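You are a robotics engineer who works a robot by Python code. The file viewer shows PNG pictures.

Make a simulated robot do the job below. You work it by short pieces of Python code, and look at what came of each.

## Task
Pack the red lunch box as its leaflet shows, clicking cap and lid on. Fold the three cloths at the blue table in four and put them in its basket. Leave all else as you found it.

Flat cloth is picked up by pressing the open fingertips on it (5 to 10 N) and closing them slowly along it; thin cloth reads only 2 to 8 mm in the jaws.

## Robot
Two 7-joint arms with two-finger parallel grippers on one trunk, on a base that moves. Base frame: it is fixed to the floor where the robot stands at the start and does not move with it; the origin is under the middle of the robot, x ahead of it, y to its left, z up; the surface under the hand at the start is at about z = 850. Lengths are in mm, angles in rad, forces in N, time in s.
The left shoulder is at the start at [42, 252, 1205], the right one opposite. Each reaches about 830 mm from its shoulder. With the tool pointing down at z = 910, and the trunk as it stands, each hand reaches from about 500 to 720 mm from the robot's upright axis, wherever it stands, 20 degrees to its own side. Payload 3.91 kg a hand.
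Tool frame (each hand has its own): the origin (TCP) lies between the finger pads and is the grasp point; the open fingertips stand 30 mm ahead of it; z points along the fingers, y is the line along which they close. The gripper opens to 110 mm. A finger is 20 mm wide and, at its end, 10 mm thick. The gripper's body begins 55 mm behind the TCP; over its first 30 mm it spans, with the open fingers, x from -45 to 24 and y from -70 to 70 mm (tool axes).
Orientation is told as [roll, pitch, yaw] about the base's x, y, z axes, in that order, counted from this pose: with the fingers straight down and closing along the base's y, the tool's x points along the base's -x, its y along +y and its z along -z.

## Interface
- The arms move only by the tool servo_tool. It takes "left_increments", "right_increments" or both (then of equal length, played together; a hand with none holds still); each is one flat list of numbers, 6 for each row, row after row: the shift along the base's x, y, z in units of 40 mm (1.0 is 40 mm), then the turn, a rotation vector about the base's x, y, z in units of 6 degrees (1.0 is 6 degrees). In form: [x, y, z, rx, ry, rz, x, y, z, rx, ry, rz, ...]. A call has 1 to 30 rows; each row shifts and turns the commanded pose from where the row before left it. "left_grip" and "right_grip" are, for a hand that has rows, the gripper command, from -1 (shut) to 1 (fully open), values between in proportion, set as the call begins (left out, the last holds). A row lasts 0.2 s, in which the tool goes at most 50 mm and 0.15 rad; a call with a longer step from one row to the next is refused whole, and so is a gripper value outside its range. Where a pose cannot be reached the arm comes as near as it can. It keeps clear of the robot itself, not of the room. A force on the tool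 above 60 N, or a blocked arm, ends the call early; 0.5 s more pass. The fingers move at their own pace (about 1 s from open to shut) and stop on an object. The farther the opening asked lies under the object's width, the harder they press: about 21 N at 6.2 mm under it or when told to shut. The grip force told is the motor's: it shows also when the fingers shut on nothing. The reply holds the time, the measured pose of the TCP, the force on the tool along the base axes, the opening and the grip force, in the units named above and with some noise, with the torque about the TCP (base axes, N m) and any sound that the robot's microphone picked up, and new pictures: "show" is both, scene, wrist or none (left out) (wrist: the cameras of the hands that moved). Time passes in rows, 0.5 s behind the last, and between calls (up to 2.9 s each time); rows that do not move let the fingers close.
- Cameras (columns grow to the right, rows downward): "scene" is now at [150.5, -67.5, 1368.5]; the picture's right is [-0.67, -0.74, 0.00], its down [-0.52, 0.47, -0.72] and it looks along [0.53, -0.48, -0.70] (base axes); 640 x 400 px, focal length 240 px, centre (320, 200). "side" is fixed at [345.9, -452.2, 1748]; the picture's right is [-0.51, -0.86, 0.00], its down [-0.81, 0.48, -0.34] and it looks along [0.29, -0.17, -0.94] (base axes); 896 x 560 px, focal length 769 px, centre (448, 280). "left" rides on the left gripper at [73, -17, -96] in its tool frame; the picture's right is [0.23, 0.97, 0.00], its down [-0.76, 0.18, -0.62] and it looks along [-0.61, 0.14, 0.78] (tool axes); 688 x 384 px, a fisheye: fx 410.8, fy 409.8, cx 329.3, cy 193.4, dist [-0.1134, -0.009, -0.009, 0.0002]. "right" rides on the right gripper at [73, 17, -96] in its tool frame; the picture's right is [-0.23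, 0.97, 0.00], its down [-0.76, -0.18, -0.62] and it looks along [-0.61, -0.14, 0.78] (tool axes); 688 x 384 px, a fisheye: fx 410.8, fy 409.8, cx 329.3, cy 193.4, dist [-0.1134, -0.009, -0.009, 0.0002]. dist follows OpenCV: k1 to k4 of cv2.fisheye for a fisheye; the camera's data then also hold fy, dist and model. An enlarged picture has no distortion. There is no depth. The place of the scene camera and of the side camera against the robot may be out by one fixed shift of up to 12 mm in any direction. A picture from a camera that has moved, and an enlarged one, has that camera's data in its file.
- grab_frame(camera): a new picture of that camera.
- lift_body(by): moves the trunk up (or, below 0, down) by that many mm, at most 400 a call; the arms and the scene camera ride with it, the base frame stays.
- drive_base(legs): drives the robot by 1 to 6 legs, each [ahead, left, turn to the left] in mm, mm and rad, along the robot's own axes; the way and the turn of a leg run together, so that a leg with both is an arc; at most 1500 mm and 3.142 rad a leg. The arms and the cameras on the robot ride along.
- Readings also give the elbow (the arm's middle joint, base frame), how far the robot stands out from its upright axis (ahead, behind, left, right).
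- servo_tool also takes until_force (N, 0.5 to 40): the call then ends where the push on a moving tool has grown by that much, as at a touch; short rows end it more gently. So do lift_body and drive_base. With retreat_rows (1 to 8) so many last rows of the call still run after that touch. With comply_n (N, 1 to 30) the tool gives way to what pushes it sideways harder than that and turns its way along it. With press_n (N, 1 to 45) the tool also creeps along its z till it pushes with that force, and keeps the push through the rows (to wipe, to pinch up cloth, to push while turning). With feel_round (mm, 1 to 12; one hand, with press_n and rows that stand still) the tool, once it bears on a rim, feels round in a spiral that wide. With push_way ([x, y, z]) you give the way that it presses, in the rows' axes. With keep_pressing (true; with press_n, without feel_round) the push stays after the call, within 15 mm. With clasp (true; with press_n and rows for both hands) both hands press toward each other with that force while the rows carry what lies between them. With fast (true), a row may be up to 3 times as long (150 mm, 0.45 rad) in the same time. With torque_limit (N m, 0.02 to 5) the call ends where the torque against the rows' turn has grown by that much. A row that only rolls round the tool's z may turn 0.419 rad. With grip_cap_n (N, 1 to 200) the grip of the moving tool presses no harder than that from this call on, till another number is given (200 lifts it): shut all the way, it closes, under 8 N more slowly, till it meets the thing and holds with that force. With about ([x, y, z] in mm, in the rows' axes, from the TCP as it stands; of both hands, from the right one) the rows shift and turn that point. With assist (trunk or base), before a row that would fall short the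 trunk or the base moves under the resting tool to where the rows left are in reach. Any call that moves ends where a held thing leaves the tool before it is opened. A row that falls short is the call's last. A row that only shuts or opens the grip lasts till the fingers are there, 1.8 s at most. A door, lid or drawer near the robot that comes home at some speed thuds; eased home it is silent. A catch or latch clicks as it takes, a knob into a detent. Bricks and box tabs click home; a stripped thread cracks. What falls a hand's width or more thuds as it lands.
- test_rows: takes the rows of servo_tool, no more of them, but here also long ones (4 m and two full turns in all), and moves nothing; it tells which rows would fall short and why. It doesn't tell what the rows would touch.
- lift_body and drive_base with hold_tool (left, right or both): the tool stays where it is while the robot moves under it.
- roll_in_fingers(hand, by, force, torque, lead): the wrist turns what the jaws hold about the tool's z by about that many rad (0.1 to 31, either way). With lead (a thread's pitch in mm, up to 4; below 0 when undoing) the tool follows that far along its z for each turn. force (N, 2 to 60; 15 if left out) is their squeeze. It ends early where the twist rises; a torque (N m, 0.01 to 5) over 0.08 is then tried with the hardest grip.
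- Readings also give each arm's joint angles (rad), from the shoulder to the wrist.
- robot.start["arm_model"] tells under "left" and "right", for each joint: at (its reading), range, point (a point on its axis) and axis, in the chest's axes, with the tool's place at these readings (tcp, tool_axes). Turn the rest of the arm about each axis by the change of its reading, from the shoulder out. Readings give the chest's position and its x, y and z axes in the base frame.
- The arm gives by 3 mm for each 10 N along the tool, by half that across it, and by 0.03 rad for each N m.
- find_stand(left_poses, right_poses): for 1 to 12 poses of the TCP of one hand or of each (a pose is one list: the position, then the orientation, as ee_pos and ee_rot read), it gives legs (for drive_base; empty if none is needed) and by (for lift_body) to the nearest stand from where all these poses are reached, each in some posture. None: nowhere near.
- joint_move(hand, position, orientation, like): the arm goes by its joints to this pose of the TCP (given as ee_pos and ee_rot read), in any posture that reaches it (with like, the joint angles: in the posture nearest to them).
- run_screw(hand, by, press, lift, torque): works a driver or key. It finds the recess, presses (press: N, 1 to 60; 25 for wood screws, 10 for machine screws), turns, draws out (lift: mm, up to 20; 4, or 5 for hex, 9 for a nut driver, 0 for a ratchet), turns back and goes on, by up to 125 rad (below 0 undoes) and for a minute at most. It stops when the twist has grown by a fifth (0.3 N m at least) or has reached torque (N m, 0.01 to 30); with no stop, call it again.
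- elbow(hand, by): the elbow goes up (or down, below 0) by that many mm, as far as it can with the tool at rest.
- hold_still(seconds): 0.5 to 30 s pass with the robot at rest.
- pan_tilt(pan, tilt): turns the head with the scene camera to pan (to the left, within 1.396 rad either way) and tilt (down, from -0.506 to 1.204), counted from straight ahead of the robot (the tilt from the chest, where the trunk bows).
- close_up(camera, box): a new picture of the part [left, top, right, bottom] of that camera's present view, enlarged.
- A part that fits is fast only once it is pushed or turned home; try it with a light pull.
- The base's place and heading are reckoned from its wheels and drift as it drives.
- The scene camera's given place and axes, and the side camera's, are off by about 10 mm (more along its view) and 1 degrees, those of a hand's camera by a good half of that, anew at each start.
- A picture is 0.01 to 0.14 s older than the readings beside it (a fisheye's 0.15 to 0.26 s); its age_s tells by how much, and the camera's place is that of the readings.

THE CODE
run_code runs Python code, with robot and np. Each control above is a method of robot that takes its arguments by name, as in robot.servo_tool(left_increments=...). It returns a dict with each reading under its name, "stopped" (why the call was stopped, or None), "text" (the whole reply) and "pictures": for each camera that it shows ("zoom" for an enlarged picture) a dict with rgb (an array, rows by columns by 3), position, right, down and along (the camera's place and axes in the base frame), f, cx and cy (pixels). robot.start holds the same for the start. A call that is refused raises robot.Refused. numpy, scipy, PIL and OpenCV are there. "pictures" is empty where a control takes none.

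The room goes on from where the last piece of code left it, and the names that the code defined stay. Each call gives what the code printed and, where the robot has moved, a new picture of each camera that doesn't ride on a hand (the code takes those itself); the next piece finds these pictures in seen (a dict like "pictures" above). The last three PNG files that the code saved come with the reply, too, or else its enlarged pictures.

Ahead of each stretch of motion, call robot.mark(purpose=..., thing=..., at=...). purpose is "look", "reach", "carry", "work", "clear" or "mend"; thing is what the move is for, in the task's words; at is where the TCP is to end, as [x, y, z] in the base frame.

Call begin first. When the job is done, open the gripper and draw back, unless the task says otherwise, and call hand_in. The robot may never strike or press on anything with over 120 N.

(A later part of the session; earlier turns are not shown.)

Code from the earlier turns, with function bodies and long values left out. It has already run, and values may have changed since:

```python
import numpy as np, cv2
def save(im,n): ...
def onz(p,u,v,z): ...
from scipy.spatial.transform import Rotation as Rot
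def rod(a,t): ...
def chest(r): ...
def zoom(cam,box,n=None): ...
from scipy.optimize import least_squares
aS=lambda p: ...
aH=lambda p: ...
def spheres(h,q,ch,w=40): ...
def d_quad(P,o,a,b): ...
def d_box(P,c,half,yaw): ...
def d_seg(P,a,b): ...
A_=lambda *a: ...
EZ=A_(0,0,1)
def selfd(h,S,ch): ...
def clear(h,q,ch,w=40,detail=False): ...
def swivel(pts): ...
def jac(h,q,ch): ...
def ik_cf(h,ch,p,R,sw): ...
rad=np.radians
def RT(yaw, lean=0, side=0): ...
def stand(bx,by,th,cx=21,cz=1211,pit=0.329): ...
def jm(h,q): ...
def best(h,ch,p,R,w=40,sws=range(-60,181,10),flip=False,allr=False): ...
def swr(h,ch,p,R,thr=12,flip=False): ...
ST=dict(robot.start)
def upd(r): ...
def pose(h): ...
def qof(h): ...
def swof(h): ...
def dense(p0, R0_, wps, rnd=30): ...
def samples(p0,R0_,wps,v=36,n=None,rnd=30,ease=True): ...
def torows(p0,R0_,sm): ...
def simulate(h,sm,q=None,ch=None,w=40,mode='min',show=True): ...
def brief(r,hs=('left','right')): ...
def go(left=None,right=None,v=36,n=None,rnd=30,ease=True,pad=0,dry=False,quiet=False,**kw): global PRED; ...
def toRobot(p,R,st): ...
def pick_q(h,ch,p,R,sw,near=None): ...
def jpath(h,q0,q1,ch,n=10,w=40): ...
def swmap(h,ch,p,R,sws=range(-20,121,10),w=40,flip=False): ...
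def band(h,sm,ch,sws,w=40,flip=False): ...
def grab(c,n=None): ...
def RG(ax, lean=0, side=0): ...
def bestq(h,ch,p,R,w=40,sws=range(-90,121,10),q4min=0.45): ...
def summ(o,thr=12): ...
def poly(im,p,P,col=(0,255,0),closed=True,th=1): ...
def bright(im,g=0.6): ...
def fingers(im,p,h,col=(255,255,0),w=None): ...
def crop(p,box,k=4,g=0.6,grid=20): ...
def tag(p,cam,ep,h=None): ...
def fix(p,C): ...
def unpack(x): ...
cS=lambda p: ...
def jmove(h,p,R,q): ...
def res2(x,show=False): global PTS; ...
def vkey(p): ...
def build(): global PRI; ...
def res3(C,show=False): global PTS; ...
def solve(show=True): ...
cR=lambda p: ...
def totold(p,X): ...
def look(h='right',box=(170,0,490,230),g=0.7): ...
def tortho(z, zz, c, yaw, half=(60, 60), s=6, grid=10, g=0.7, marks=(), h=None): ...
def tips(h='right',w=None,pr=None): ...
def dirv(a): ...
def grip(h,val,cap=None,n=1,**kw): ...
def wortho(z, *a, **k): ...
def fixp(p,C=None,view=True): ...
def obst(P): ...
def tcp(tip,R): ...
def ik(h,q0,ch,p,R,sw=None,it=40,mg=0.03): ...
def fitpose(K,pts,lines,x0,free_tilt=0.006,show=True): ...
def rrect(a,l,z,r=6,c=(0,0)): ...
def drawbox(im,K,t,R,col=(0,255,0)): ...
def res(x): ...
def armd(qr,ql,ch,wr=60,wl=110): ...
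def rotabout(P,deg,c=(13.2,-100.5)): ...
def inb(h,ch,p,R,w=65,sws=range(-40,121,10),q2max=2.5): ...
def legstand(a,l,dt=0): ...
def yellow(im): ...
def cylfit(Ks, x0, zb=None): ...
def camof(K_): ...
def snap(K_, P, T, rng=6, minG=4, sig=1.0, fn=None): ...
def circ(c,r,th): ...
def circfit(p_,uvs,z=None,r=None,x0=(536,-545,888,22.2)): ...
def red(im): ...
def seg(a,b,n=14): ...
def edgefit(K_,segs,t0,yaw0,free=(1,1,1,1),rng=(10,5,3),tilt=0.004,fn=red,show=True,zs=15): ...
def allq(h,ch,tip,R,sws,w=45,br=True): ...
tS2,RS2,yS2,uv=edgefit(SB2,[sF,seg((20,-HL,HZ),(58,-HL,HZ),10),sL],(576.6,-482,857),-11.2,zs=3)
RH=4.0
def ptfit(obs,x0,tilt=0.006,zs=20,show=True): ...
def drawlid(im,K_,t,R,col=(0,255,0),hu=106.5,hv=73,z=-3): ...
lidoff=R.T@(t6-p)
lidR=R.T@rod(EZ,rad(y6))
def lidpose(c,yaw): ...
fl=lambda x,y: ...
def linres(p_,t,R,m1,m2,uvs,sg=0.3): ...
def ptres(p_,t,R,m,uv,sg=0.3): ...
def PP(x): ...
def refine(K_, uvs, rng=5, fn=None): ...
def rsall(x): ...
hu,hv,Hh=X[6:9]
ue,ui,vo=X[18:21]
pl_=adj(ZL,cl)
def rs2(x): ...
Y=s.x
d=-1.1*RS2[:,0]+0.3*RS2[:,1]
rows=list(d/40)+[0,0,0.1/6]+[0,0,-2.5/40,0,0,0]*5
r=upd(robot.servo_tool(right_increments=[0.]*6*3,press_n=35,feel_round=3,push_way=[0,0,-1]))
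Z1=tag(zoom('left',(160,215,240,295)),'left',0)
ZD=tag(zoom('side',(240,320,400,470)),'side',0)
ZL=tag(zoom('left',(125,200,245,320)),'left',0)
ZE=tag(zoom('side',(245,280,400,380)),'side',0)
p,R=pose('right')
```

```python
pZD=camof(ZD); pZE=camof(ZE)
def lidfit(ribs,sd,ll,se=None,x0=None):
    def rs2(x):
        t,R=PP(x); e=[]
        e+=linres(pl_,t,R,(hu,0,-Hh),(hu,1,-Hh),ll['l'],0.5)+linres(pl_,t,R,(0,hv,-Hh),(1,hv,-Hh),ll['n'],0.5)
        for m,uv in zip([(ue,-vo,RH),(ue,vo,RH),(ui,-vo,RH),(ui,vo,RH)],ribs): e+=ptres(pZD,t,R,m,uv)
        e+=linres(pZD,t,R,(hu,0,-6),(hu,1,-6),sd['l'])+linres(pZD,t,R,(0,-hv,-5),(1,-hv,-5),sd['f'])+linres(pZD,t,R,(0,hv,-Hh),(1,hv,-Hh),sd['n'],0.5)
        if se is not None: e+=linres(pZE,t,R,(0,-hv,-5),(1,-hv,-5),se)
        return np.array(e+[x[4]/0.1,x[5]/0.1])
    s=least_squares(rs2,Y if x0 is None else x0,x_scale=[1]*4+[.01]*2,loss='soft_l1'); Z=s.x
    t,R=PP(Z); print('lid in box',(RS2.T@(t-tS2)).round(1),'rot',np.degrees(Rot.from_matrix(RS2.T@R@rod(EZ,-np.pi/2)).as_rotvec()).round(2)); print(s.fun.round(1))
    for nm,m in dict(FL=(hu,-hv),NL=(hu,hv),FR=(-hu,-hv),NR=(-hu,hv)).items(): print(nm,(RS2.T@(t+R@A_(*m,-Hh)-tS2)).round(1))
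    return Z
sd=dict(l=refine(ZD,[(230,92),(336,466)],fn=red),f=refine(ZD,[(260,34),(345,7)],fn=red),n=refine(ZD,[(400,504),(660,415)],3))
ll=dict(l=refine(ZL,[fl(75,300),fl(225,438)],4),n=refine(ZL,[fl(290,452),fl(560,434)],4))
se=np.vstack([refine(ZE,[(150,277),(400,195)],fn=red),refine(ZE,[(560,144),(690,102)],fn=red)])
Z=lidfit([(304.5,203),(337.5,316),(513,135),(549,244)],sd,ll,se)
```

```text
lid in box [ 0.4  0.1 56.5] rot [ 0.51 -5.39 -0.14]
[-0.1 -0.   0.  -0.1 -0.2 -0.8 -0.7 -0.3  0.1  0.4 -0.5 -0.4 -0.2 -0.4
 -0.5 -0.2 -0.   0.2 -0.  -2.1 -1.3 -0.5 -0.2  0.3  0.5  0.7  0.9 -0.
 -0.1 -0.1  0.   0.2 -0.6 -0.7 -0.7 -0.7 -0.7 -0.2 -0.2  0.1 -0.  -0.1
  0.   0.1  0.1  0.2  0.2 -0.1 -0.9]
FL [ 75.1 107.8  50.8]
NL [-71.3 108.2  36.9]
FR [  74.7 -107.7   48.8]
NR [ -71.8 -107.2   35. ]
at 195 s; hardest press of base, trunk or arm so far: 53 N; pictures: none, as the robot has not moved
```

```python
p,R=pose('right'); c=p+R@lidoff; Rl_=R@lidR
aax=RS2[:,0].copy(); lax=RS2[:,1].copy()
def rig(p,R,piv,Q,sh): return piv+Q@(p-piv)+sh,Q@R
piv=c+Rl_@A_(0,-hv,-Hh)
Q=rod(aax,rad(-0.5))@rod(lax,rad(4.3))
p1,R1=rig(p,R,piv,Q,1.6*aax+A_(0,0,0.4))
robot.mark(purpose='mend',thing='lid',at=[float(x) for x in p1])
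r=go(right=[(p1,R1)],n=4,ease=False,pad=2)
Z1=tag(zoom('left',(160,215,240,295)),'left',0); save(bright(Z1['rgb'][::-1,::-1].copy(),0.6),'a.png')
print(p1-p,pose('right')[0]-p)
```

```text
t 195.8 stopped: None
  right [570.9, -527.3, 952.5] [   1.3    7.1 -101.6] w 34.5 gf 20.9 F [-1.4, 1.7, -1.9] T [-0.1, 0.0, 0.02] sw 14 [ 0.18  2.24 -1.08  1.74 -0.22  0.56 -1.83] {'leaf': 77}
  * left_mean force : [0.24, -0.08, -0.1]
  * right_mean force : [-1.4, 1.64, -1.83]
  * right joints allow a turn about the tool's z of : [5.76, -1.745]
  * hardest press of base, trunk or arm so far : 53 N
  * stops so far : 2
[ 4.74045739 -0.52283599  6.50807967] [ 4.  -0.6  5.1]
at 196 s; hardest press of base, trunk or arm so far: 53 N; pictures: scene, side, a.png
```

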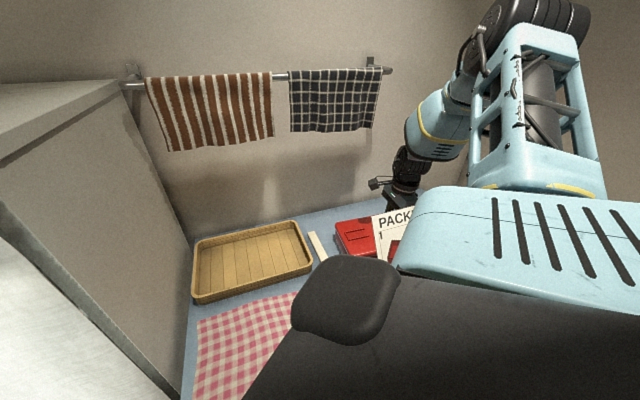

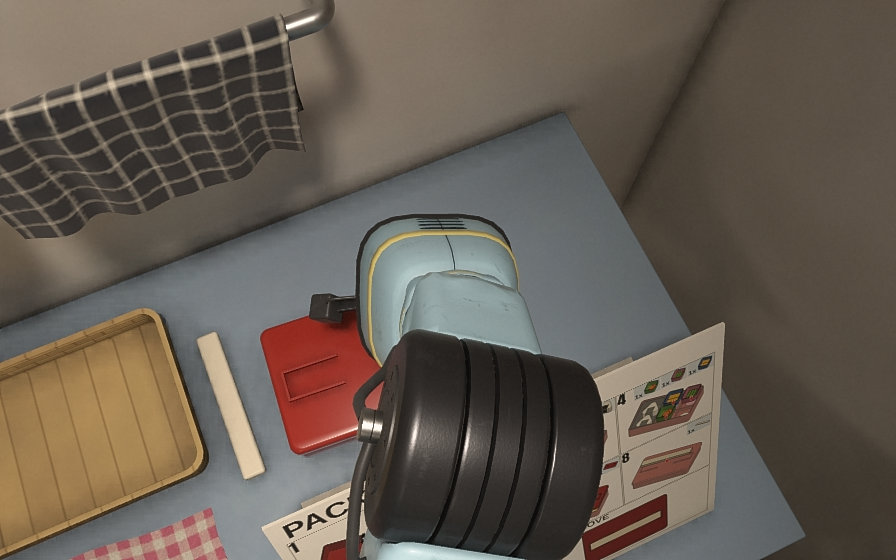

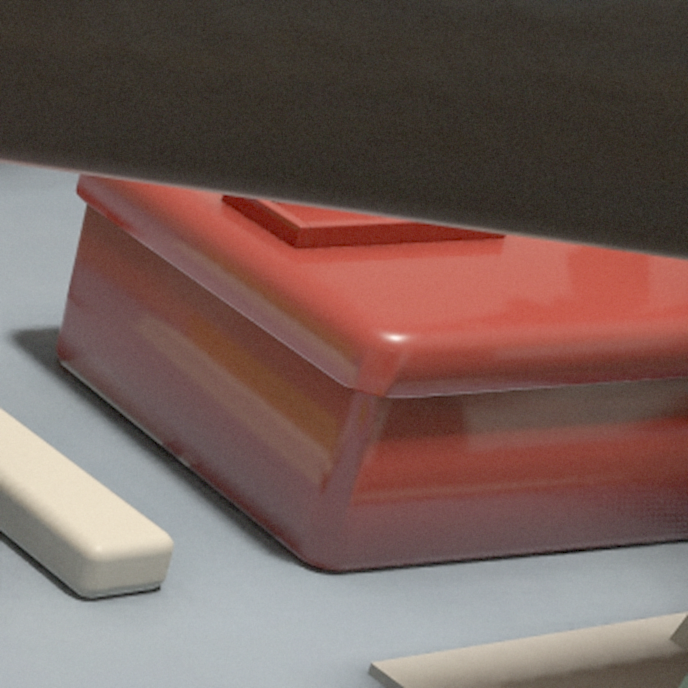

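```python
p,R=pose('right'); c=p+R@lidoff; Rl_=R@lidR
Q=rod(aax,rad(0.3))@rod(lax,rad(0.9))
p1,R1=rig(p,R,c,Q,-0.7*aax+A_(0,0.3,-3))
robot.mark(purpose='work',thing='lid',at=[float(x) for x in p+A_(0,0,-8)])
r=go(right=[(p1,R1),(p1+A_(0,0,-12),R1)],n=6,ease=False,rnd=1,until_force=9,pad=1); print(r.get('heard'))
Z1=tag(zoom('left',(160,215,240,295)),'left',0); save(bright(Z1['rgb'][::-1,::-1].copy(),0.6),'a.png')
print(pose('right')[0]-p)
```

```text
t 197.7 stopped: stopped in row 7 (right hand): the force on the tool changed by as much as was asked; the commanded pose now lies on the row's line, as far along as the tool got
  right [571.5, -527.2, 943.9] [   0.7    7.5 -101.5] w 34.5 gf 20.7 F [-2.4, 1.8, 0.3] T [-0.03, 0.0, 0.05] sw 14 [ 0.17  2.22 -1.07  1.73 -0.23  0.56 -1.83] {'leaf': 72}
  * right joints allow a turn about the tool's z of : [5.76, -1.745]
  * hardest press of base, trunk or arm so far : 53 N
  * stops so far : 2
  * stopped in row 7 (right hand) : the force on the tool changed by as much as was asked; the commanded pose now lies on the row's line, as far along as the tool got
None
[ 0.6  0.1 -8.6]
at 198 s; hardest press of base, trunk or arm so far: 53 N; pictures: scene, side, a.png
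```

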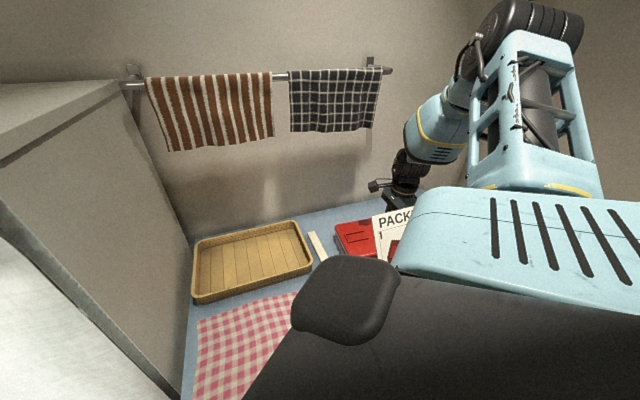

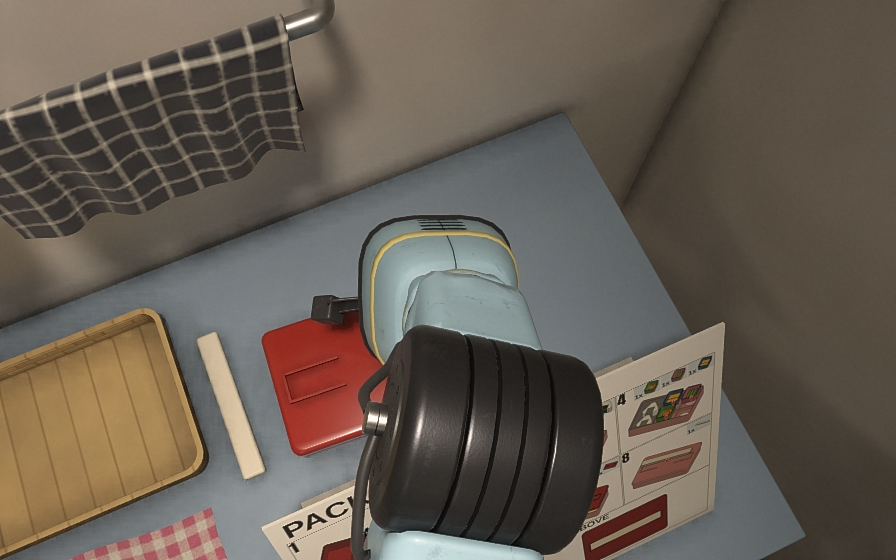

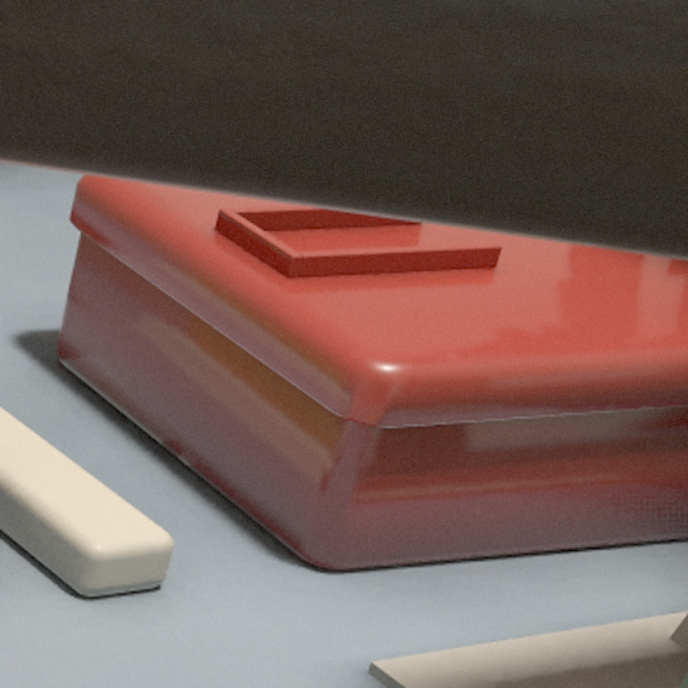

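```python
p,R=pose('right'); p_seat=p.copy()
rows=[-0.3/40,0.2/40,-2.5/40,0,0,0]*2+[0,0,-2.5/40,0,0,0]*3
r=upd(robot.servo_tool(right_increments=[float(x) for x in rows],until_force=38)); brief(r,('right',)); print(r.get('heard')); print(pose('right')[0]-p)
```

```text
t 198.9 stopped: None
  right [571.4, -527.2, 942.9] [   0.8    7.5 -101.5] w 34.5 gf 20.6 F [-3.7, 0.1, 25.1] T [0.12, 0.2, 0.01] sw 14 [ 0.16  2.21 -1.06  1.72 -0.23  0.56 -1.83] {'leaf': 70}
  * right joints allow a turn about the tool's z of : [5.76, -1.745]
  * hardest press of base, trunk or arm so far : 53 N
  * stops so far : 2
None
[-0.1  0.  -1. ]
at 199 s; hardest press of base, trunk or arm so far: 53 N; pictures: scene, side
```

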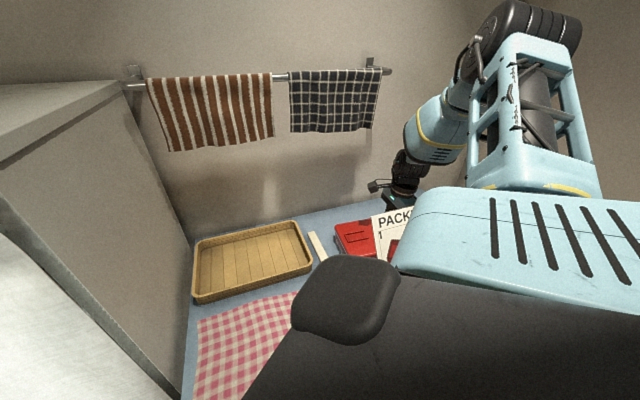

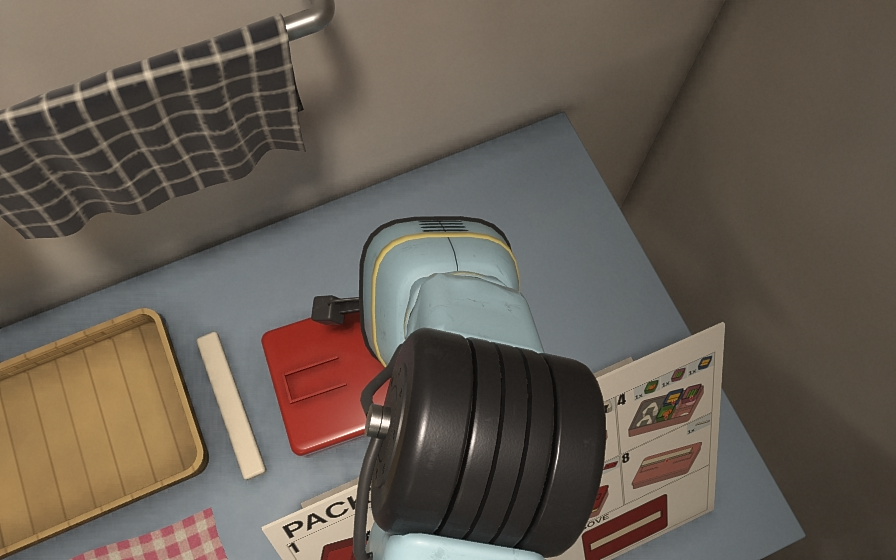

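```python
rows=[-0.3/40,0,-2.5/40,0,0,0]*4+[0.]*6
r=upd(robot.servo_tool(right_increments=[float(x) for x in rows],until_force=22)); brief(r,('right',)); print(r.get('heard')); print(pose('right')[0]-p_seat)
Z1=tag(zoom('left',(160,215,240,295)),'left',0); save(bright(Z1['rgb'][::-1,::-1].copy(),0.6),'a.png')
```

```text
t 200.1 stopped: None
  right [571.2, -526.8, 942.3] [   0.8    7.1 -101.5] w 34.5 gf 20.9 F [-4.3, 2.0, 45.2] T [0.03, 0.46, -0.02] sw 14 [ 0.15  2.2  -1.05  1.71 -0.24  0.56 -1.82] {'leaf': 70}
  * right joints allow a turn about the tool's z of : [5.76, -1.745]
  * heard : snap
  * hardest press of base, trunk or arm so far : 53 N
  * stops so far : 2
snap
[-0.3  0.4 -1.6]
at 200 s; hardest press of base, trunk or arm so far: 53 N; pictures: scene, side, a.png
```

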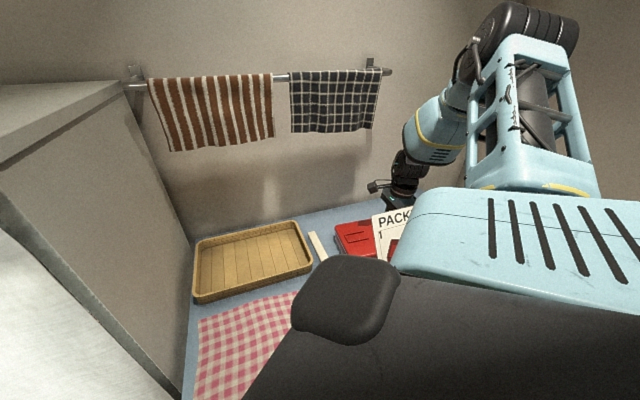

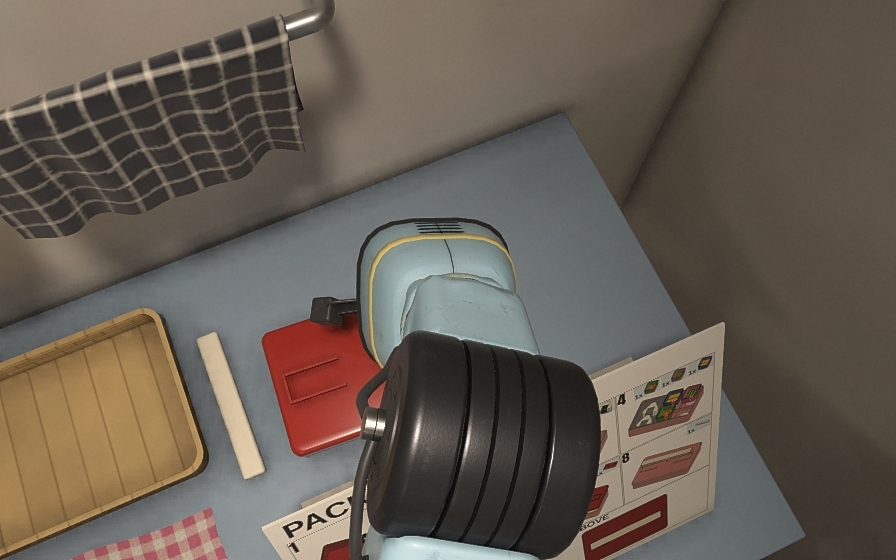

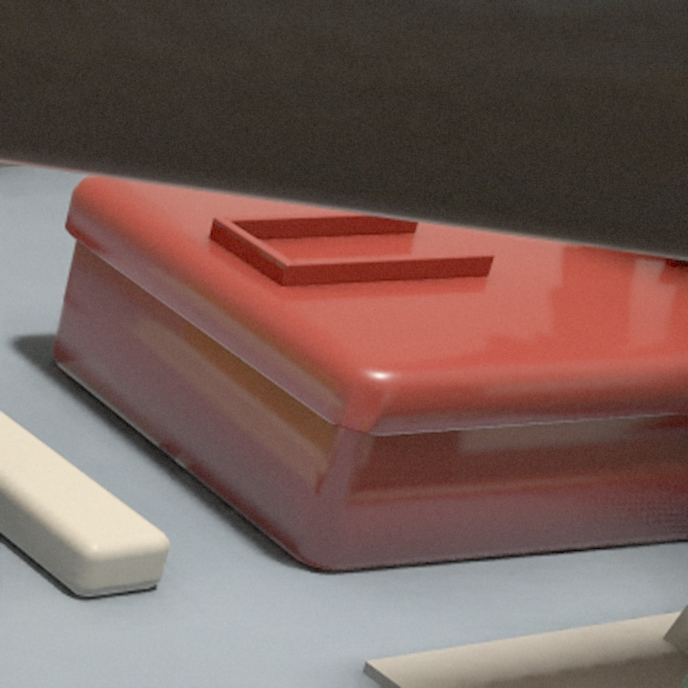

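```python
rows=[0.3/40,0,7.0/40,0,0,0]*3+[0,0,1.2/40,0,0,0]+[0.]*12
r=upd(robot.servo_tool(right_increments=[float(x) for x in rows])); brief(r,('right',)); print(r.get('heard')); print(pose('right')[0]-p_seat)
Z1=tag(zoom('left',(160,215,240,295)),'left',0); save(bright(Z1['rgb'][::-1,::-1].copy(),0.6),'a.png')
ZC=tag(zoom('side',(150,315,330,495)),'side',0); save(bright(ZC['rgb'],0.8),'b.png')
```

```text
t 201.4 stopped: None
  right [571.2, -526.9, 942.5] [   0.7    7.2 -101.5] w 34.5 gf 20.7 F [-0.6, 1.4, -4.0] T [-0.22, 0.03, 0.05] sw 14 [ 0.17  2.22 -1.06  1.73 -0.24  0.56 -1.81] {'leaf': 71}
  * left_mean force : [0.25, -0.18, -0.38]
  * right_mean force : [-0.42, 1.5, -3.74]
  * right joints allow a turn about the tool's z of : [5.76, -1.745]
  * hardest press of base, trunk or arm so far : 53 N
  * stops so far : 2
None
[-0.3  0.3 -1.4]
at 201 s; hardest press of base, trunk or arm so far: 53 N; pictures: scene, side, a.png, b.png
```

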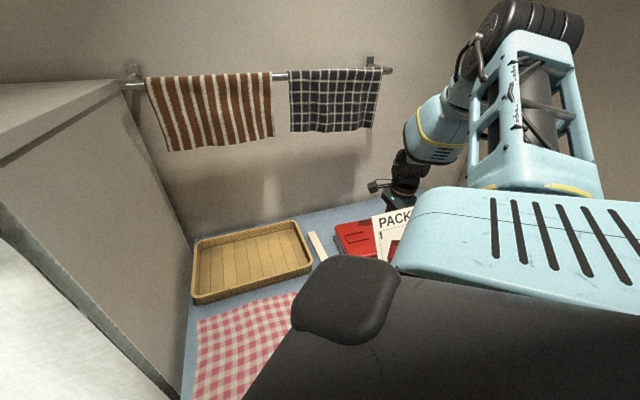

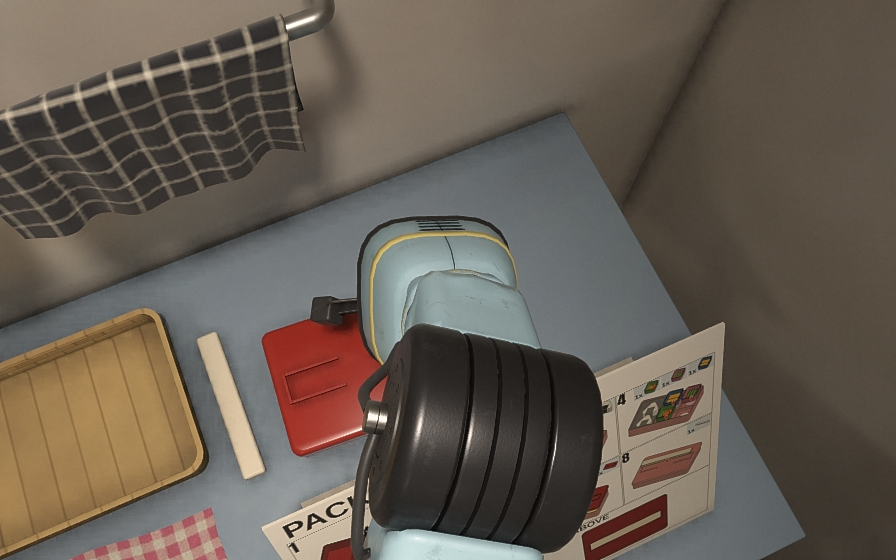

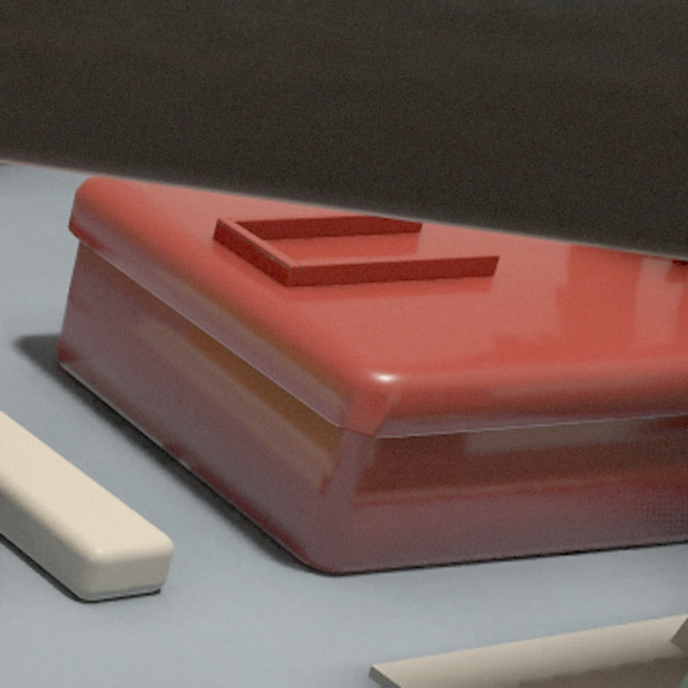

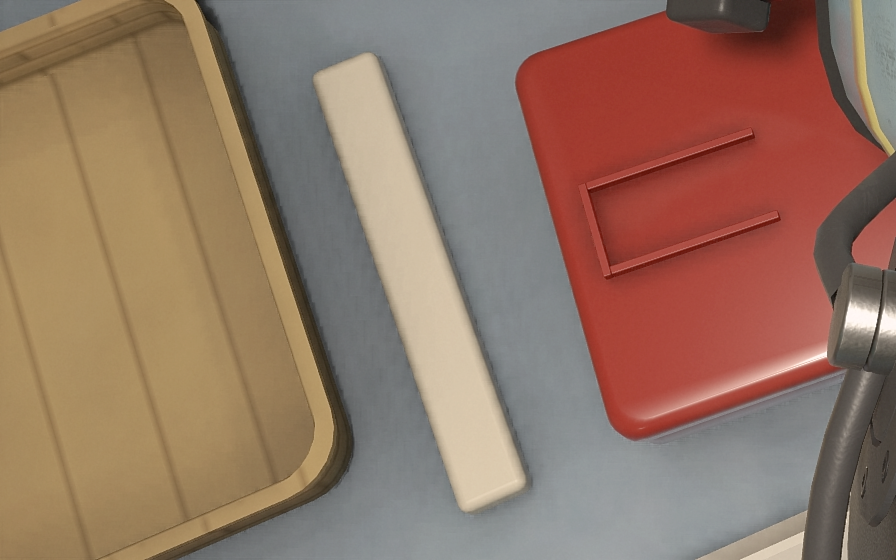

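```python
pc_=camof(ZC)
Cn=[onz(pc_,*uv,z) for uv,z in[((311,75),866),((376,50),861),((463,518),859),((529,488),859)]]
print(np.round(Cn,1)); cs=np.mean(Cn,0); dv=(Cn[0]+Cn[1]-Cn[2]-Cn[3])/2; yC=np.degrees(np.arctan2(dv[1],dv[0])); print(cs,np.linalg.norm(dv),yC,np.linalg.norm(Cn[0]-Cn[1]),np.linalg.norm(Cn[2]-Cn[3]))
print('basket rim',onz(pc_,205,20,897).round(),onz(pc_,335,430,897).round())
p,R=pose('right'); lidc=p+R@lidoff; print('lid told',lidc); 
off=A_(5.5,3.5,0)
cT=A_(cs[0],cs[1],0)+off
for ln in(-8,-14,-20):
    Rk=RT(180+yC-0.8,ln); print(ln); allq('right',chest(ST),(cT[0],cT[1],858),Rk,range(0,61,20),w=45)
    print(' place'); allq('right',chest(ST),(lidc[0],lidc[1],916),RT(-101.5,ln),range(0,61,20),w=45)
```

```text
[[ 716.3 -321.9  866. ]
 [ 714.9 -347.1  861. ]
 [ 537.2 -300.3  859. ]
 [ 534.7 -325.8  859. ]]
[ 625.7621926  -323.77203404  861.25      ] 180.9933248794953 -6.802439028737173 25.762327526460425 25.567260026492566
basket rim [ 743. -301.  897.] [ 580. -281.  897.]
lid told [ 580.3998373  -481.08826584  910.1214579 ]
-8
    20 [-0.42  2.33 -0.27  1.87  1.9  -0.34 -2.02] {'leaf': 66}
    20 [-0.42  2.33 -0.27  1.87 -1.24  0.34  1.12] {'leaf': 66}
    40 [-0.33  2.07 -0.13  1.87  1.6  -0.63 -1.91] {'leaf': 60}
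    40 [-0.33  2.07 -0.13  1.87 -1.54  0.63  1.24] {'leaf': 60}
    60 [-0.31  1.8   0.08  1.87  1.43 -0.92 -1.93] {'leaf': 46}
    60 [-0.31  1.8   0.08  1.87 -1.71  0.92  1.21] {'leaf': 46}
 place
    0 [-0.14  2.36 -0.95  1.79  0.26  0.53 -2.14] {}
    20 [ 0.19  2.21 -0.96  1.79  2.73 -0.56  1.55] {'leaf': 73}
    20 [ 0.19  2.21 -0.96  1.79 -0.42  0.56 -1.59] {'leaf': 73}
    40 [ 0.6   2.07 -1.08  1.79  2.22 -0.73  1.92] {'leaf': 52}
    40 [ 0.6   2.07 -1.08  1.79 -0.92  0.73 -1.22] {'leaf': 52}
    60 [ 1.16  1.98 -1.36  1.79  1.9  -0.98  2.09] {'leaf': 33}
    60 [ 1.16  1.98 -1.36  1.79 -1.24  0.98 -1.05] {'leaf': 33}
-14
    20 [-0.4   2.33 -0.29  1.96  1.35 -0.31 -1.48] {'leaf': 50}
    20 [-0.4   2.33 -0.29  1.96 -1.79  0.31  1.66] {'leaf': 50}
    40 [-0.3   2.06 -0.17  1.96  1.32 -0.6  -1.64] {'leaf': 41}
    40 [-0.3   2.06 -0.17  1.96 -1.82  0.6   1.5 ] {'leaf': 41}
    60 [-0.22  1.78 -0.03  1.96  1.23 -0.89 -1.77] {'leaf': 31}
    60 [-0.22  1.78 -0.03  1.96 -1.91  0.89  1.37] {'leaf': 31}
 place
    0 [-0.11  2.32 -0.99  1.75 -2.74 -0.62  0.85] {'leaf': 79}
    0 [-0.11  2.32 -0.99  1.75  0.4   0.62 -2.3 ] {'leaf': 79}
    20 [ 0.23  2.19 -1.03  1.75 -0.22  0.59 -1.81] {'leaf': 69}
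    40 [ 0.67  2.07 -1.16  1.75  2.39 -0.72  1.74] {'leaf': 47}
    40 [ 0.67  2.07 -1.16  1.75 -0.75  0.72 -1.4 ] {'leaf': 47}
    60 [ 1.23  1.99 -1.44  1.75  2.03 -0.95  1.96] {'leaf': 26}
    60 [ 1.23  1.99 -1.44  1.75 -1.12  0.95 -1.18] {'leaf': 26}
-20
    20 [-0.4   2.33 -0.3   2.03  0.86 -0.38 -1.  ] {'leaf': 39, 'table': 78}
    20 [-0.4   2.33 -0.3   2.03 -2.28  0.38  2.14] {'leaf': 39, 'table': 78}
    40 [-0.29  2.05 -0.19  2.03  1.02 -0.63 -1.37] {'leaf': 25, 'table': 78}
    40 [-0.29  2.05 -0.19  2.03 -2.12  0.63  1.77] {'leaf': 25, 'table': 78}
    60 [-0.15  1.77 -0.12  2.03  1.02 -0.89 -1.61] {'leaf': 15, 'table': 78}
    60 [-0.15  1.77 -0.12  2.03 -2.12  0.89  1.54] {'leaf': 15, 'table': 78}
 place
    0 [-0.09  2.28 -1.04  1.71 -2.64 -0.71  0.73] {'leaf': 73}
    0 [-0.09  2.28 -1.04  1.71  0.5   0.71 -2.41] {'leaf': 73}
    20 [ 0.27  2.15 -1.09  1.71 -0.05  0.65 -1.99] {'leaf': 59}
    40 [ 0.73  2.05 -1.25  1.71  2.55 -0.74  1.56] {'leaf': 41}
    40 [ 0.73  2.05 -1.25  1.71 -0.59  0.74 -1.58] {'leaf': 41}
    60 [ 1.3   2.   -1.52  1.71  2.16 -0.93  1.82] {'leaf': 18}
    60 [ 1.3   2.   -1.52  1.71 -0.98  0.93 -1.32] {'leaf': 18}
at 201 s; hardest press of base, trunk or arm so far: 53 N; pictures: none, as the robot has not moved
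```

```python
p,R=pose('right')
Rk=RT(172.4,0)
wp=[(p+A_(0,3,30),R),(A_(600,-420,985),RT(-145,-4)),(tcp(A_(cT[0],cT[1]-2,925),Rk),Rk),(tcp(A_(cT[0],cT[1]-2,905),Rk),Rk)]
sm=samples(p,R,wp,v=40,rnd=25); qs=simulate('right',sm,w=45)
pb,Rb=sm[-1]
sm2=samples(pb,Rb,[(pb+A_(0,0,-45),Rb)],n=2); q2=simulate('right',sm2,q=qs[-1],w=35)
pb,Rb=sm2[-1]; Rq=RT(-101.5,0)
sm3=samples(pb,Rb,[(pb+A_(0,0,75),Rb),(A_(600,-420,975),RT(-150,0)),(A_(lidc[0],lidc[1],965),Rq),(A_(lidc[0],lidc[1],944),Rq)],v=40); q3=simulate('right',sm3,q=q2[-1],w=26)
```

```text
0 [ 571. -525.  960.] ok sw 14 [ 0.19  2.26 -1.07  1.75 -0.23  0.58 -1.81] {}
1 [ 574. -512.  974.] ok sw 12 [ 0.16  2.31 -1.04  1.78 -0.2   0.58 -1.73] {}
2 [ 579. -496.  976.] ok sw 10 [ 0.1   2.35 -0.99  1.81 -0.14  0.54 -1.6 ] {}
3 [ 584. -479.  978.] ok sw 8 [ 0.03  2.39 -0.95  1.84 -0.09  0.51 -1.48] {}
4 [ 588. -462.  980.] ok sw 5 [-0.03  2.44 -0.9   1.87 -0.03  0.49 -1.37] {'dark': 78}
5 [ 593. -445.  982.] ok sw 3 [-0.08  2.49 -0.86  1.88  0.04  0.47 -1.25] {'dark': 76}
6 [ 598. -428.  984.] ok sw 1 [-0.14  2.54 -0.82  1.9   0.1   0.46 -1.13] {'dark': 71}
7 [ 603. -412.  982.] ok sw 3 [-0.14  2.54 -0.76  1.9  -0.01  0.45 -0.87] {'dark': 70}
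8 [ 608. -396.  978.] ok sw 4 [-0.17  2.53 -0.7   1.9  -0.09  0.45 -0.64] {'dark': 69}
9 [ 613. -380.  973.] ok sw 5 [-0.2   2.53 -0.64  1.88 -0.16  0.45 -0.41] {'dark': 67}
10 [ 618. -364.  968.] ok sw 6 [-0.23  2.53 -0.58  1.87 -0.22  0.46 -0.19] {'dark': 61}
11 [ 623. -347.  963.] ok sw 7 [-0.27  2.53 -0.52  1.85 -0.27  0.48  0.02] {'dark': 56}
12 [ 628. -331.  958.] ok sw 8 [-0.3   2.53 -0.46  1.83 -0.32  0.49  0.22] {'dark': 51, 'brown': 75}
13 [ 631. -323.  947.] ok sw 8 [-0.35  2.54 -0.43  1.81 -0.32  0.49  0.3 ] {'dark': 52, 'brown': 73}
14 [ 631. -322.  935.] ok sw 8 [-0.38  2.53 -0.41  1.8  -0.32  0.47  0.31] {'dark': 59, 'brown': 78}
0 [ 631. -322.  912.] ok sw 7 [-0.45  2.5  -0.38  1.78 -0.32  0.43  0.31] {'dark': 65}
1 [ 631. -322.  890.] ok sw 7 [-0.52  2.49 -0.35  1.75 -0.32  0.39  0.31] {'dark': 62}
0 [ 631. -322.  909.] ok sw 7 [-0.46  2.5  -0.38  1.77 -0.32  0.42  0.31] {'dark': 65}
1 [ 631. -323.  945.] ok sw 8 [-0.35  2.53 -0.42  1.81 -0.32  0.48  0.3 ] {'dark': 53, 'brown': 73}
2 [ 628. -332.  965.] ok sw 9 [-0.28  2.53 -0.46  1.83 -0.35  0.52  0.25] {'dark': 47, 'brown': 73}
3 [ 622. -350.  968.] ok sw 11 [-0.22  2.49 -0.5   1.84 -0.42  0.53  0.14] {'dark': 50}
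4 [ 616. -369.  970.] ok sw 14 [-0.16  2.45 -0.54  1.85 -0.49  0.54  0.02] {'dark': 53}
5 [ 610. -387.  972.] ok sw 16 [-0.1   2.41 -0.59  1.86 -0.55  0.56 -0.09] {'dark': 56}
6 [ 605. -406.  974.] ok sw 18 [-0.03  2.37 -0.64  1.87 -0.61  0.58 -0.22] {'dark': 60}
7 [ 600. -421.  974.] ok sw 20 [ 0.03  2.34 -0.69  1.87 -0.67  0.6  -0.34] {'dark': 63}
8 [ 596. -431.  973.] ok sw 22 [ 0.08  2.31 -0.72  1.86 -0.72  0.61 -0.45] {'dark': 65}
9 [ 594. -440.  972.] ok sw 24 [ 0.12  2.28 -0.75  1.86 -0.76  0.63 -0.56] {'dark': 67}
10 [ 591. -449.  970.] ok sw 25 [ 0.17  2.26 -0.78  1.86 -0.81  0.64 -0.68] {'dark': 69}
11 [ 588. -458.  969.] ok sw 27 [ 0.22  2.23 -0.81  1.85 -0.84  0.66 -0.8 ] {'dark': 71}
12 [ 585. -467.  967.] ok sw 28 [ 0.27  2.21 -0.85  1.85 -0.88  0.68 -0.92] {'dark': 73}
13 [ 582. -476.  965.] ok sw 30 [ 0.31  2.2  -0.89  1.84 -0.91  0.69 -1.05] {'dark': 75}
14 [ 580. -481.  957.] ok sw 30 [ 0.32  2.17 -0.9   1.84 -0.93  0.68 -1.11] {'leaf': 76, 'dark': 78}
15 [ 580. -481.  944.] ok sw 30 [ 0.3   2.15 -0.9   1.83 -0.95  0.66 -1.1 ] {'leaf': 68}
at 201 s; hardest press of base, trunk or arm so far: 53 N; pictures: none, as the robot has not moved
```

```python
p,R=pose('right')
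robot.mark(purpose='clear',thing='lid',at=[float(x) for x in p+A_(0,3,30)])
r=upd(robot.servo_tool(right_increments=[0,0,-0.8/40,0,0,0],right_grip=42/55-1)); brief(r,('right',))
robot.mark(purpose='reach',thing='chopstick case',at=[float(cT[0]),float(cT[1]-2),890.])
r=go(right=[(p+A_(0,3,30),R),(A_(600,-420,975),RT(-148,-3)),(tcp(A_(cT[0],cT[1]-2,925),Rk),Rk),(tcp(A_(cT[0],cT[1]-2,903),Rk),Rk)],v=42,rnd=25,pad=1)
KC=look('right',(100,0,560,260)); save(bright(KC['rgb'],0.8),'a.png')
```

```text
t 202.0 stopped: None
  right [571.5, -527.5, 942.9] [   0.9    7.6 -101.5] w 41.4 gf 0.0 F [-0.2, 0.1, -0.1] T [-0.01, -0.03, -0.01] sw 15 [ 0.18  2.21 -1.07  1.73 -0.24  0.56 -1.82] {'leaf': 70}
  * right joints allow a turn about the tool's z of : [5.76, -1.745]
  * hardest press of base, trunk or arm so far : 53 N
  * stops so far : 2
t 205.4 stopped: None
  right [630.5, -322.1, 932.1] [-3.000e-01 -1.000e-01  1.723e+02] w 41.4 gf 0.1 F [0.0, 0.0, 0.0] T [0.0, 0.0, 0.0] sw 8 [-0.39  2.52 -0.41  1.8  -0.29  0.46  0.28] {'dark': 61, 'brown': 79}
  * right joints allow a turn about the tool's z of : [2.793, -4.014]
  * hardest press of base, trunk or arm so far : 53 N
  * stops so far : 2
at 205 s; hardest press of base, trunk or arm so far: 53 N; pictures: scene, side, a.png
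```

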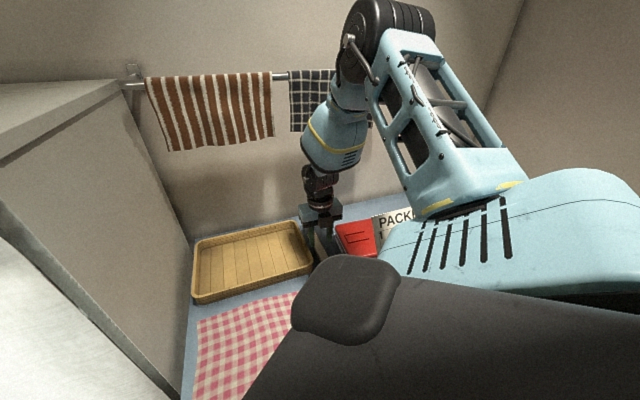

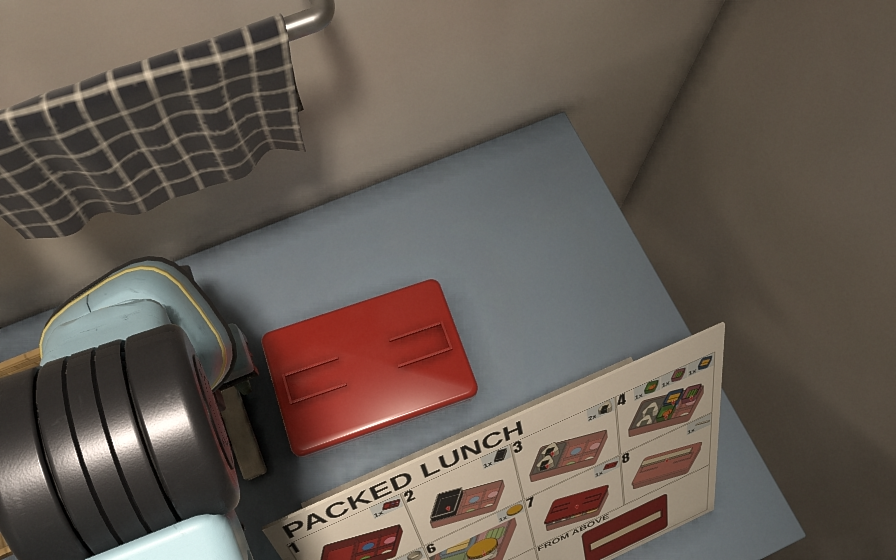

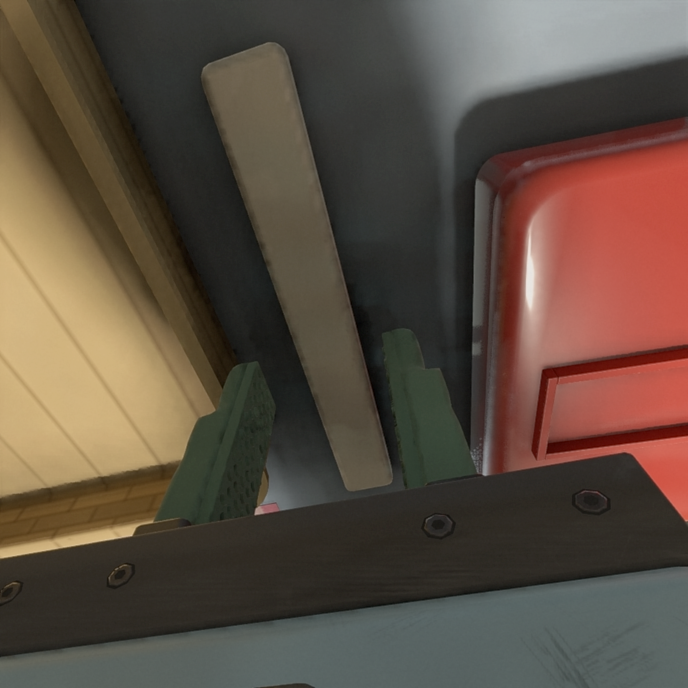

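```python
def casefit(K_,L,Rr,F,N,x0,fixz=None):
    p_=camof(K_)
    def rs(x):
        t,R=PP([x[0],x[1],x[2],x[3],0,0]); hw,hl=x[4],x[5]
        e=linres(p_,t,R,(0,hw,-1.5),(1,hw,-1.5),L)+linres(p_,t,R,(0,-hw,-2),(1,-hw,-2),Rr)+linres(p_,t,R,(hl,0,-2),(hl,1,-2),F)+linres(p_,t,R,(-hl,0,-1),(-hl,1,-1),N)
        return np.array(e+[(hl-90.5)/0.5,(hw-12.85)/0.5]+([(x[2]-fixz)/0.2] if fixz else []))
    s=least_squares(rs,list(x0)+[12.85,90.5]); print(s.x.round(1),np.abs(s.fun).max().round(1)); return s.x
eL=refine(KC,[(207,95),(340,472)]);eR=refine(KC,[(291,70),(390,470)]);eF=refine(KC,[(220,61),(262,45)]);eN=refine(KC,[(355,490),(384,486)],4)
xc=casefit(KC,eL,eR,eF,eN,(631,-320,866,-7))
save(tortho(KC,xc[2],xc[:2],xc[3],half=(110,70),s=4,marks=tips()),'a.png')
SB4=tag(zoom('side',(245,265,495,465)),'side',0); save(bright(SB4['rgb'],0.7),'b.png')
```

```text
[ 628.2 -318.7  867.6   -6.8   13.4   90.4] 1.2
at 205 s; hardest press of base, trunk or arm so far: 53 N; pictures: a.png, b.png
```

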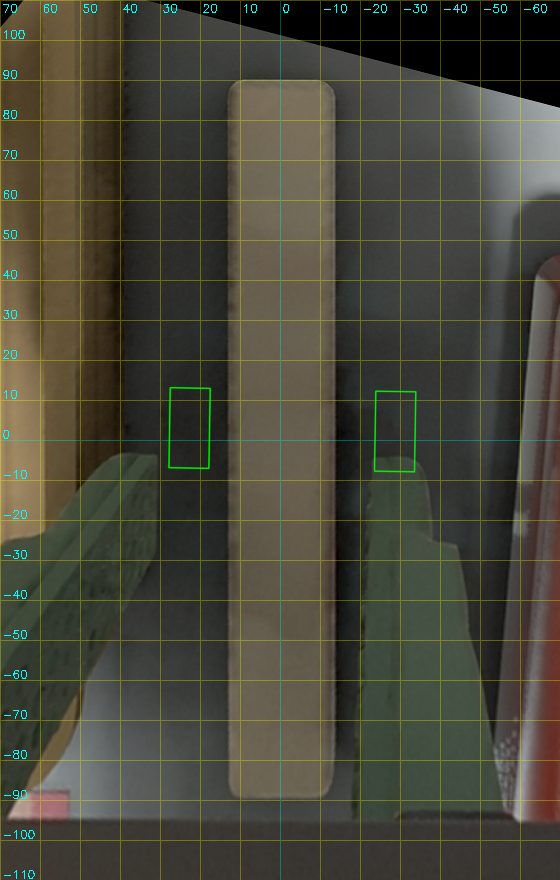

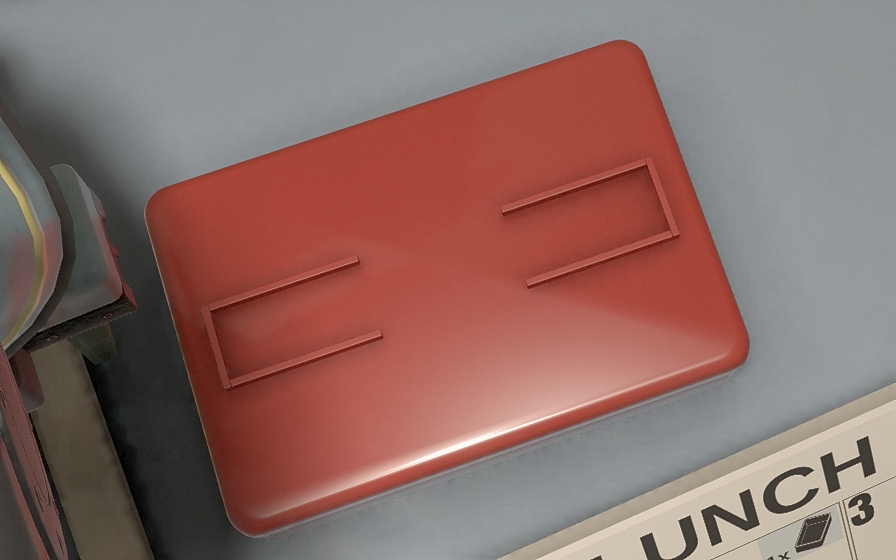

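```python
Rk=RT(180-6.8,0)
r=go(right=[(A_(628.2,-319.4,912),Rk),(A_(628.2,-319.2,889.6),Rk)],n=6,rnd=8,right_grip=35/55-1,until_force=3)
r=grip('right',-1,cap=14)
KC2=look('right',(100,0,560,260)); save(bright(KC2['rgb'],0.8),'a.png')
```

```text
t 207.7 stopped: None
  right [629.0, -319.6, 889.9] [  0.    0.2 173. ] w 34.5 gf 0.0 F [-0.2, 0.0, 0.0] T [-0.01, -0.03, 0.0] sw 12 [-0.5   2.43 -0.3   1.76 -0.53  0.41  0.48] {'dark': 64}
  * right joints allow a turn about the tool's z of : [2.793, -4.014]
  * hardest press of base, trunk or arm so far : 53 N
  * stops so far : 2
t 208.6 stopped: None
  right [628.2, -319.1, 889.9] [  0.    0.2 172.9] w 25.3 gf 12.3 F [-0.2, 0.0, 0.0] T [-0.01, -0.02, -0.01] sw 12 [-0.5   2.43 -0.3   1.76 -0.53  0.4   0.48] {'dark': 64}
  * left_mean force : [0.32, -0.22, -0.17]
  * right_mean force : [-0.17, 0.11, 0.13]
  * right joints allow a turn about the tool's z of : [2.793, -4.014]
  * hardest press of base, trunk or arm so far : 53 N
  * stops so far : 2
at 209 s; hardest press of base, trunk or arm so far: 53 N; pictures: scene, side, a.png
```

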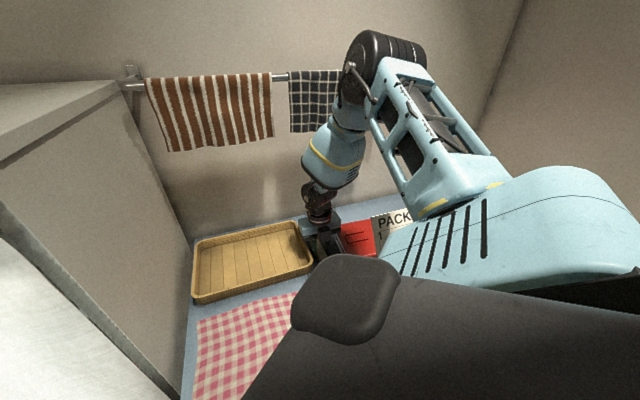

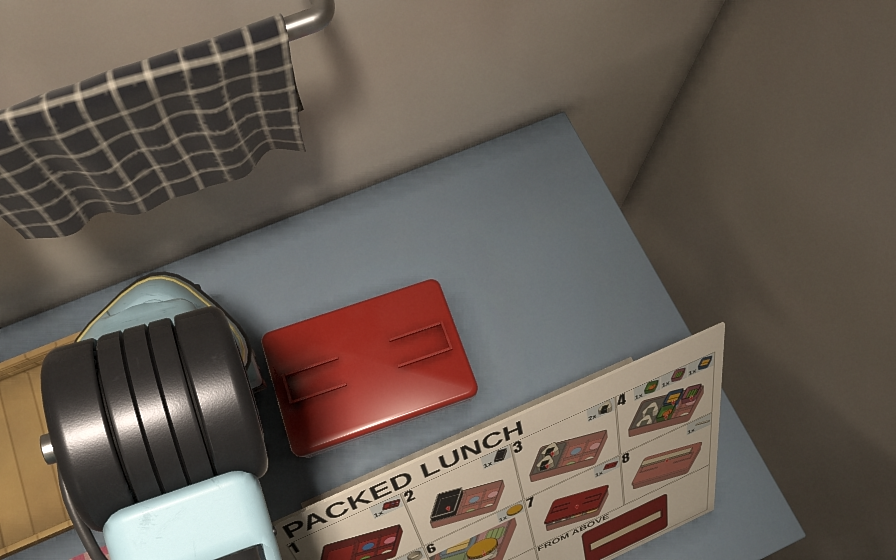

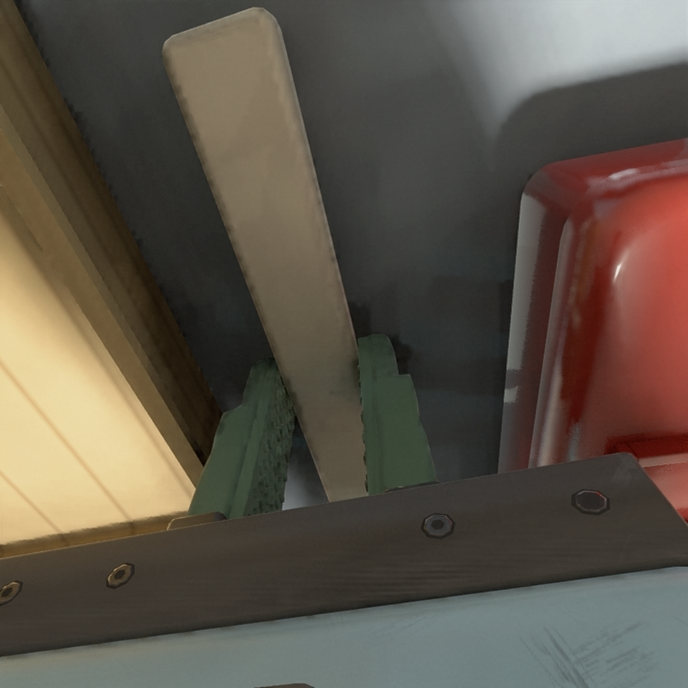

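```python
p,R=pose('right'); Rq=RT(-101.3,0)
robot.mark(purpose='carry',thing='chopstick case',at=[float(lidc[0]),float(lidc[1]),944.])
r=go(right=[(p+A_(0,0,78),R),(A_(600,-420,975),RT(-150,0)),(A_(lidc[0],lidc[1]+1,970),Rq),(A_(lidc[0],lidc[1],957),Rq)],v=38,rnd=25,pad=1)
KC3=look('right',(100,0,560,260)); save(bright(KC3['rgb'],0.7),'a.png')
ZD=tag(zoom('side',(240,320,400,470)),'side',0); save(bright(ZD['rgb'],0.7),'b.png')
```

```text
t 212.1 stopped: None
  right [580.9, -481.6, 956.9] [   0.    -0.3 -101.2] w 25.3 gf 12.2 F [0.0, 0.1, -0.4] T [-0.01, 0.01, 0.01] sw 39 [ 0.48  2.11 -0.94  1.83 -1.09  0.78 -1.02] {'leaf': 69, 'dark': 76}
  * right joints allow a turn about the tool's z of : [5.236, -2.094]
  * hardest press of base, trunk or arm so far : 53 N
  * stops so far : 2
at 212 s; hardest press of base, trunk or arm so far: 53 N; pictures: scene, side, a.png, b.png
```

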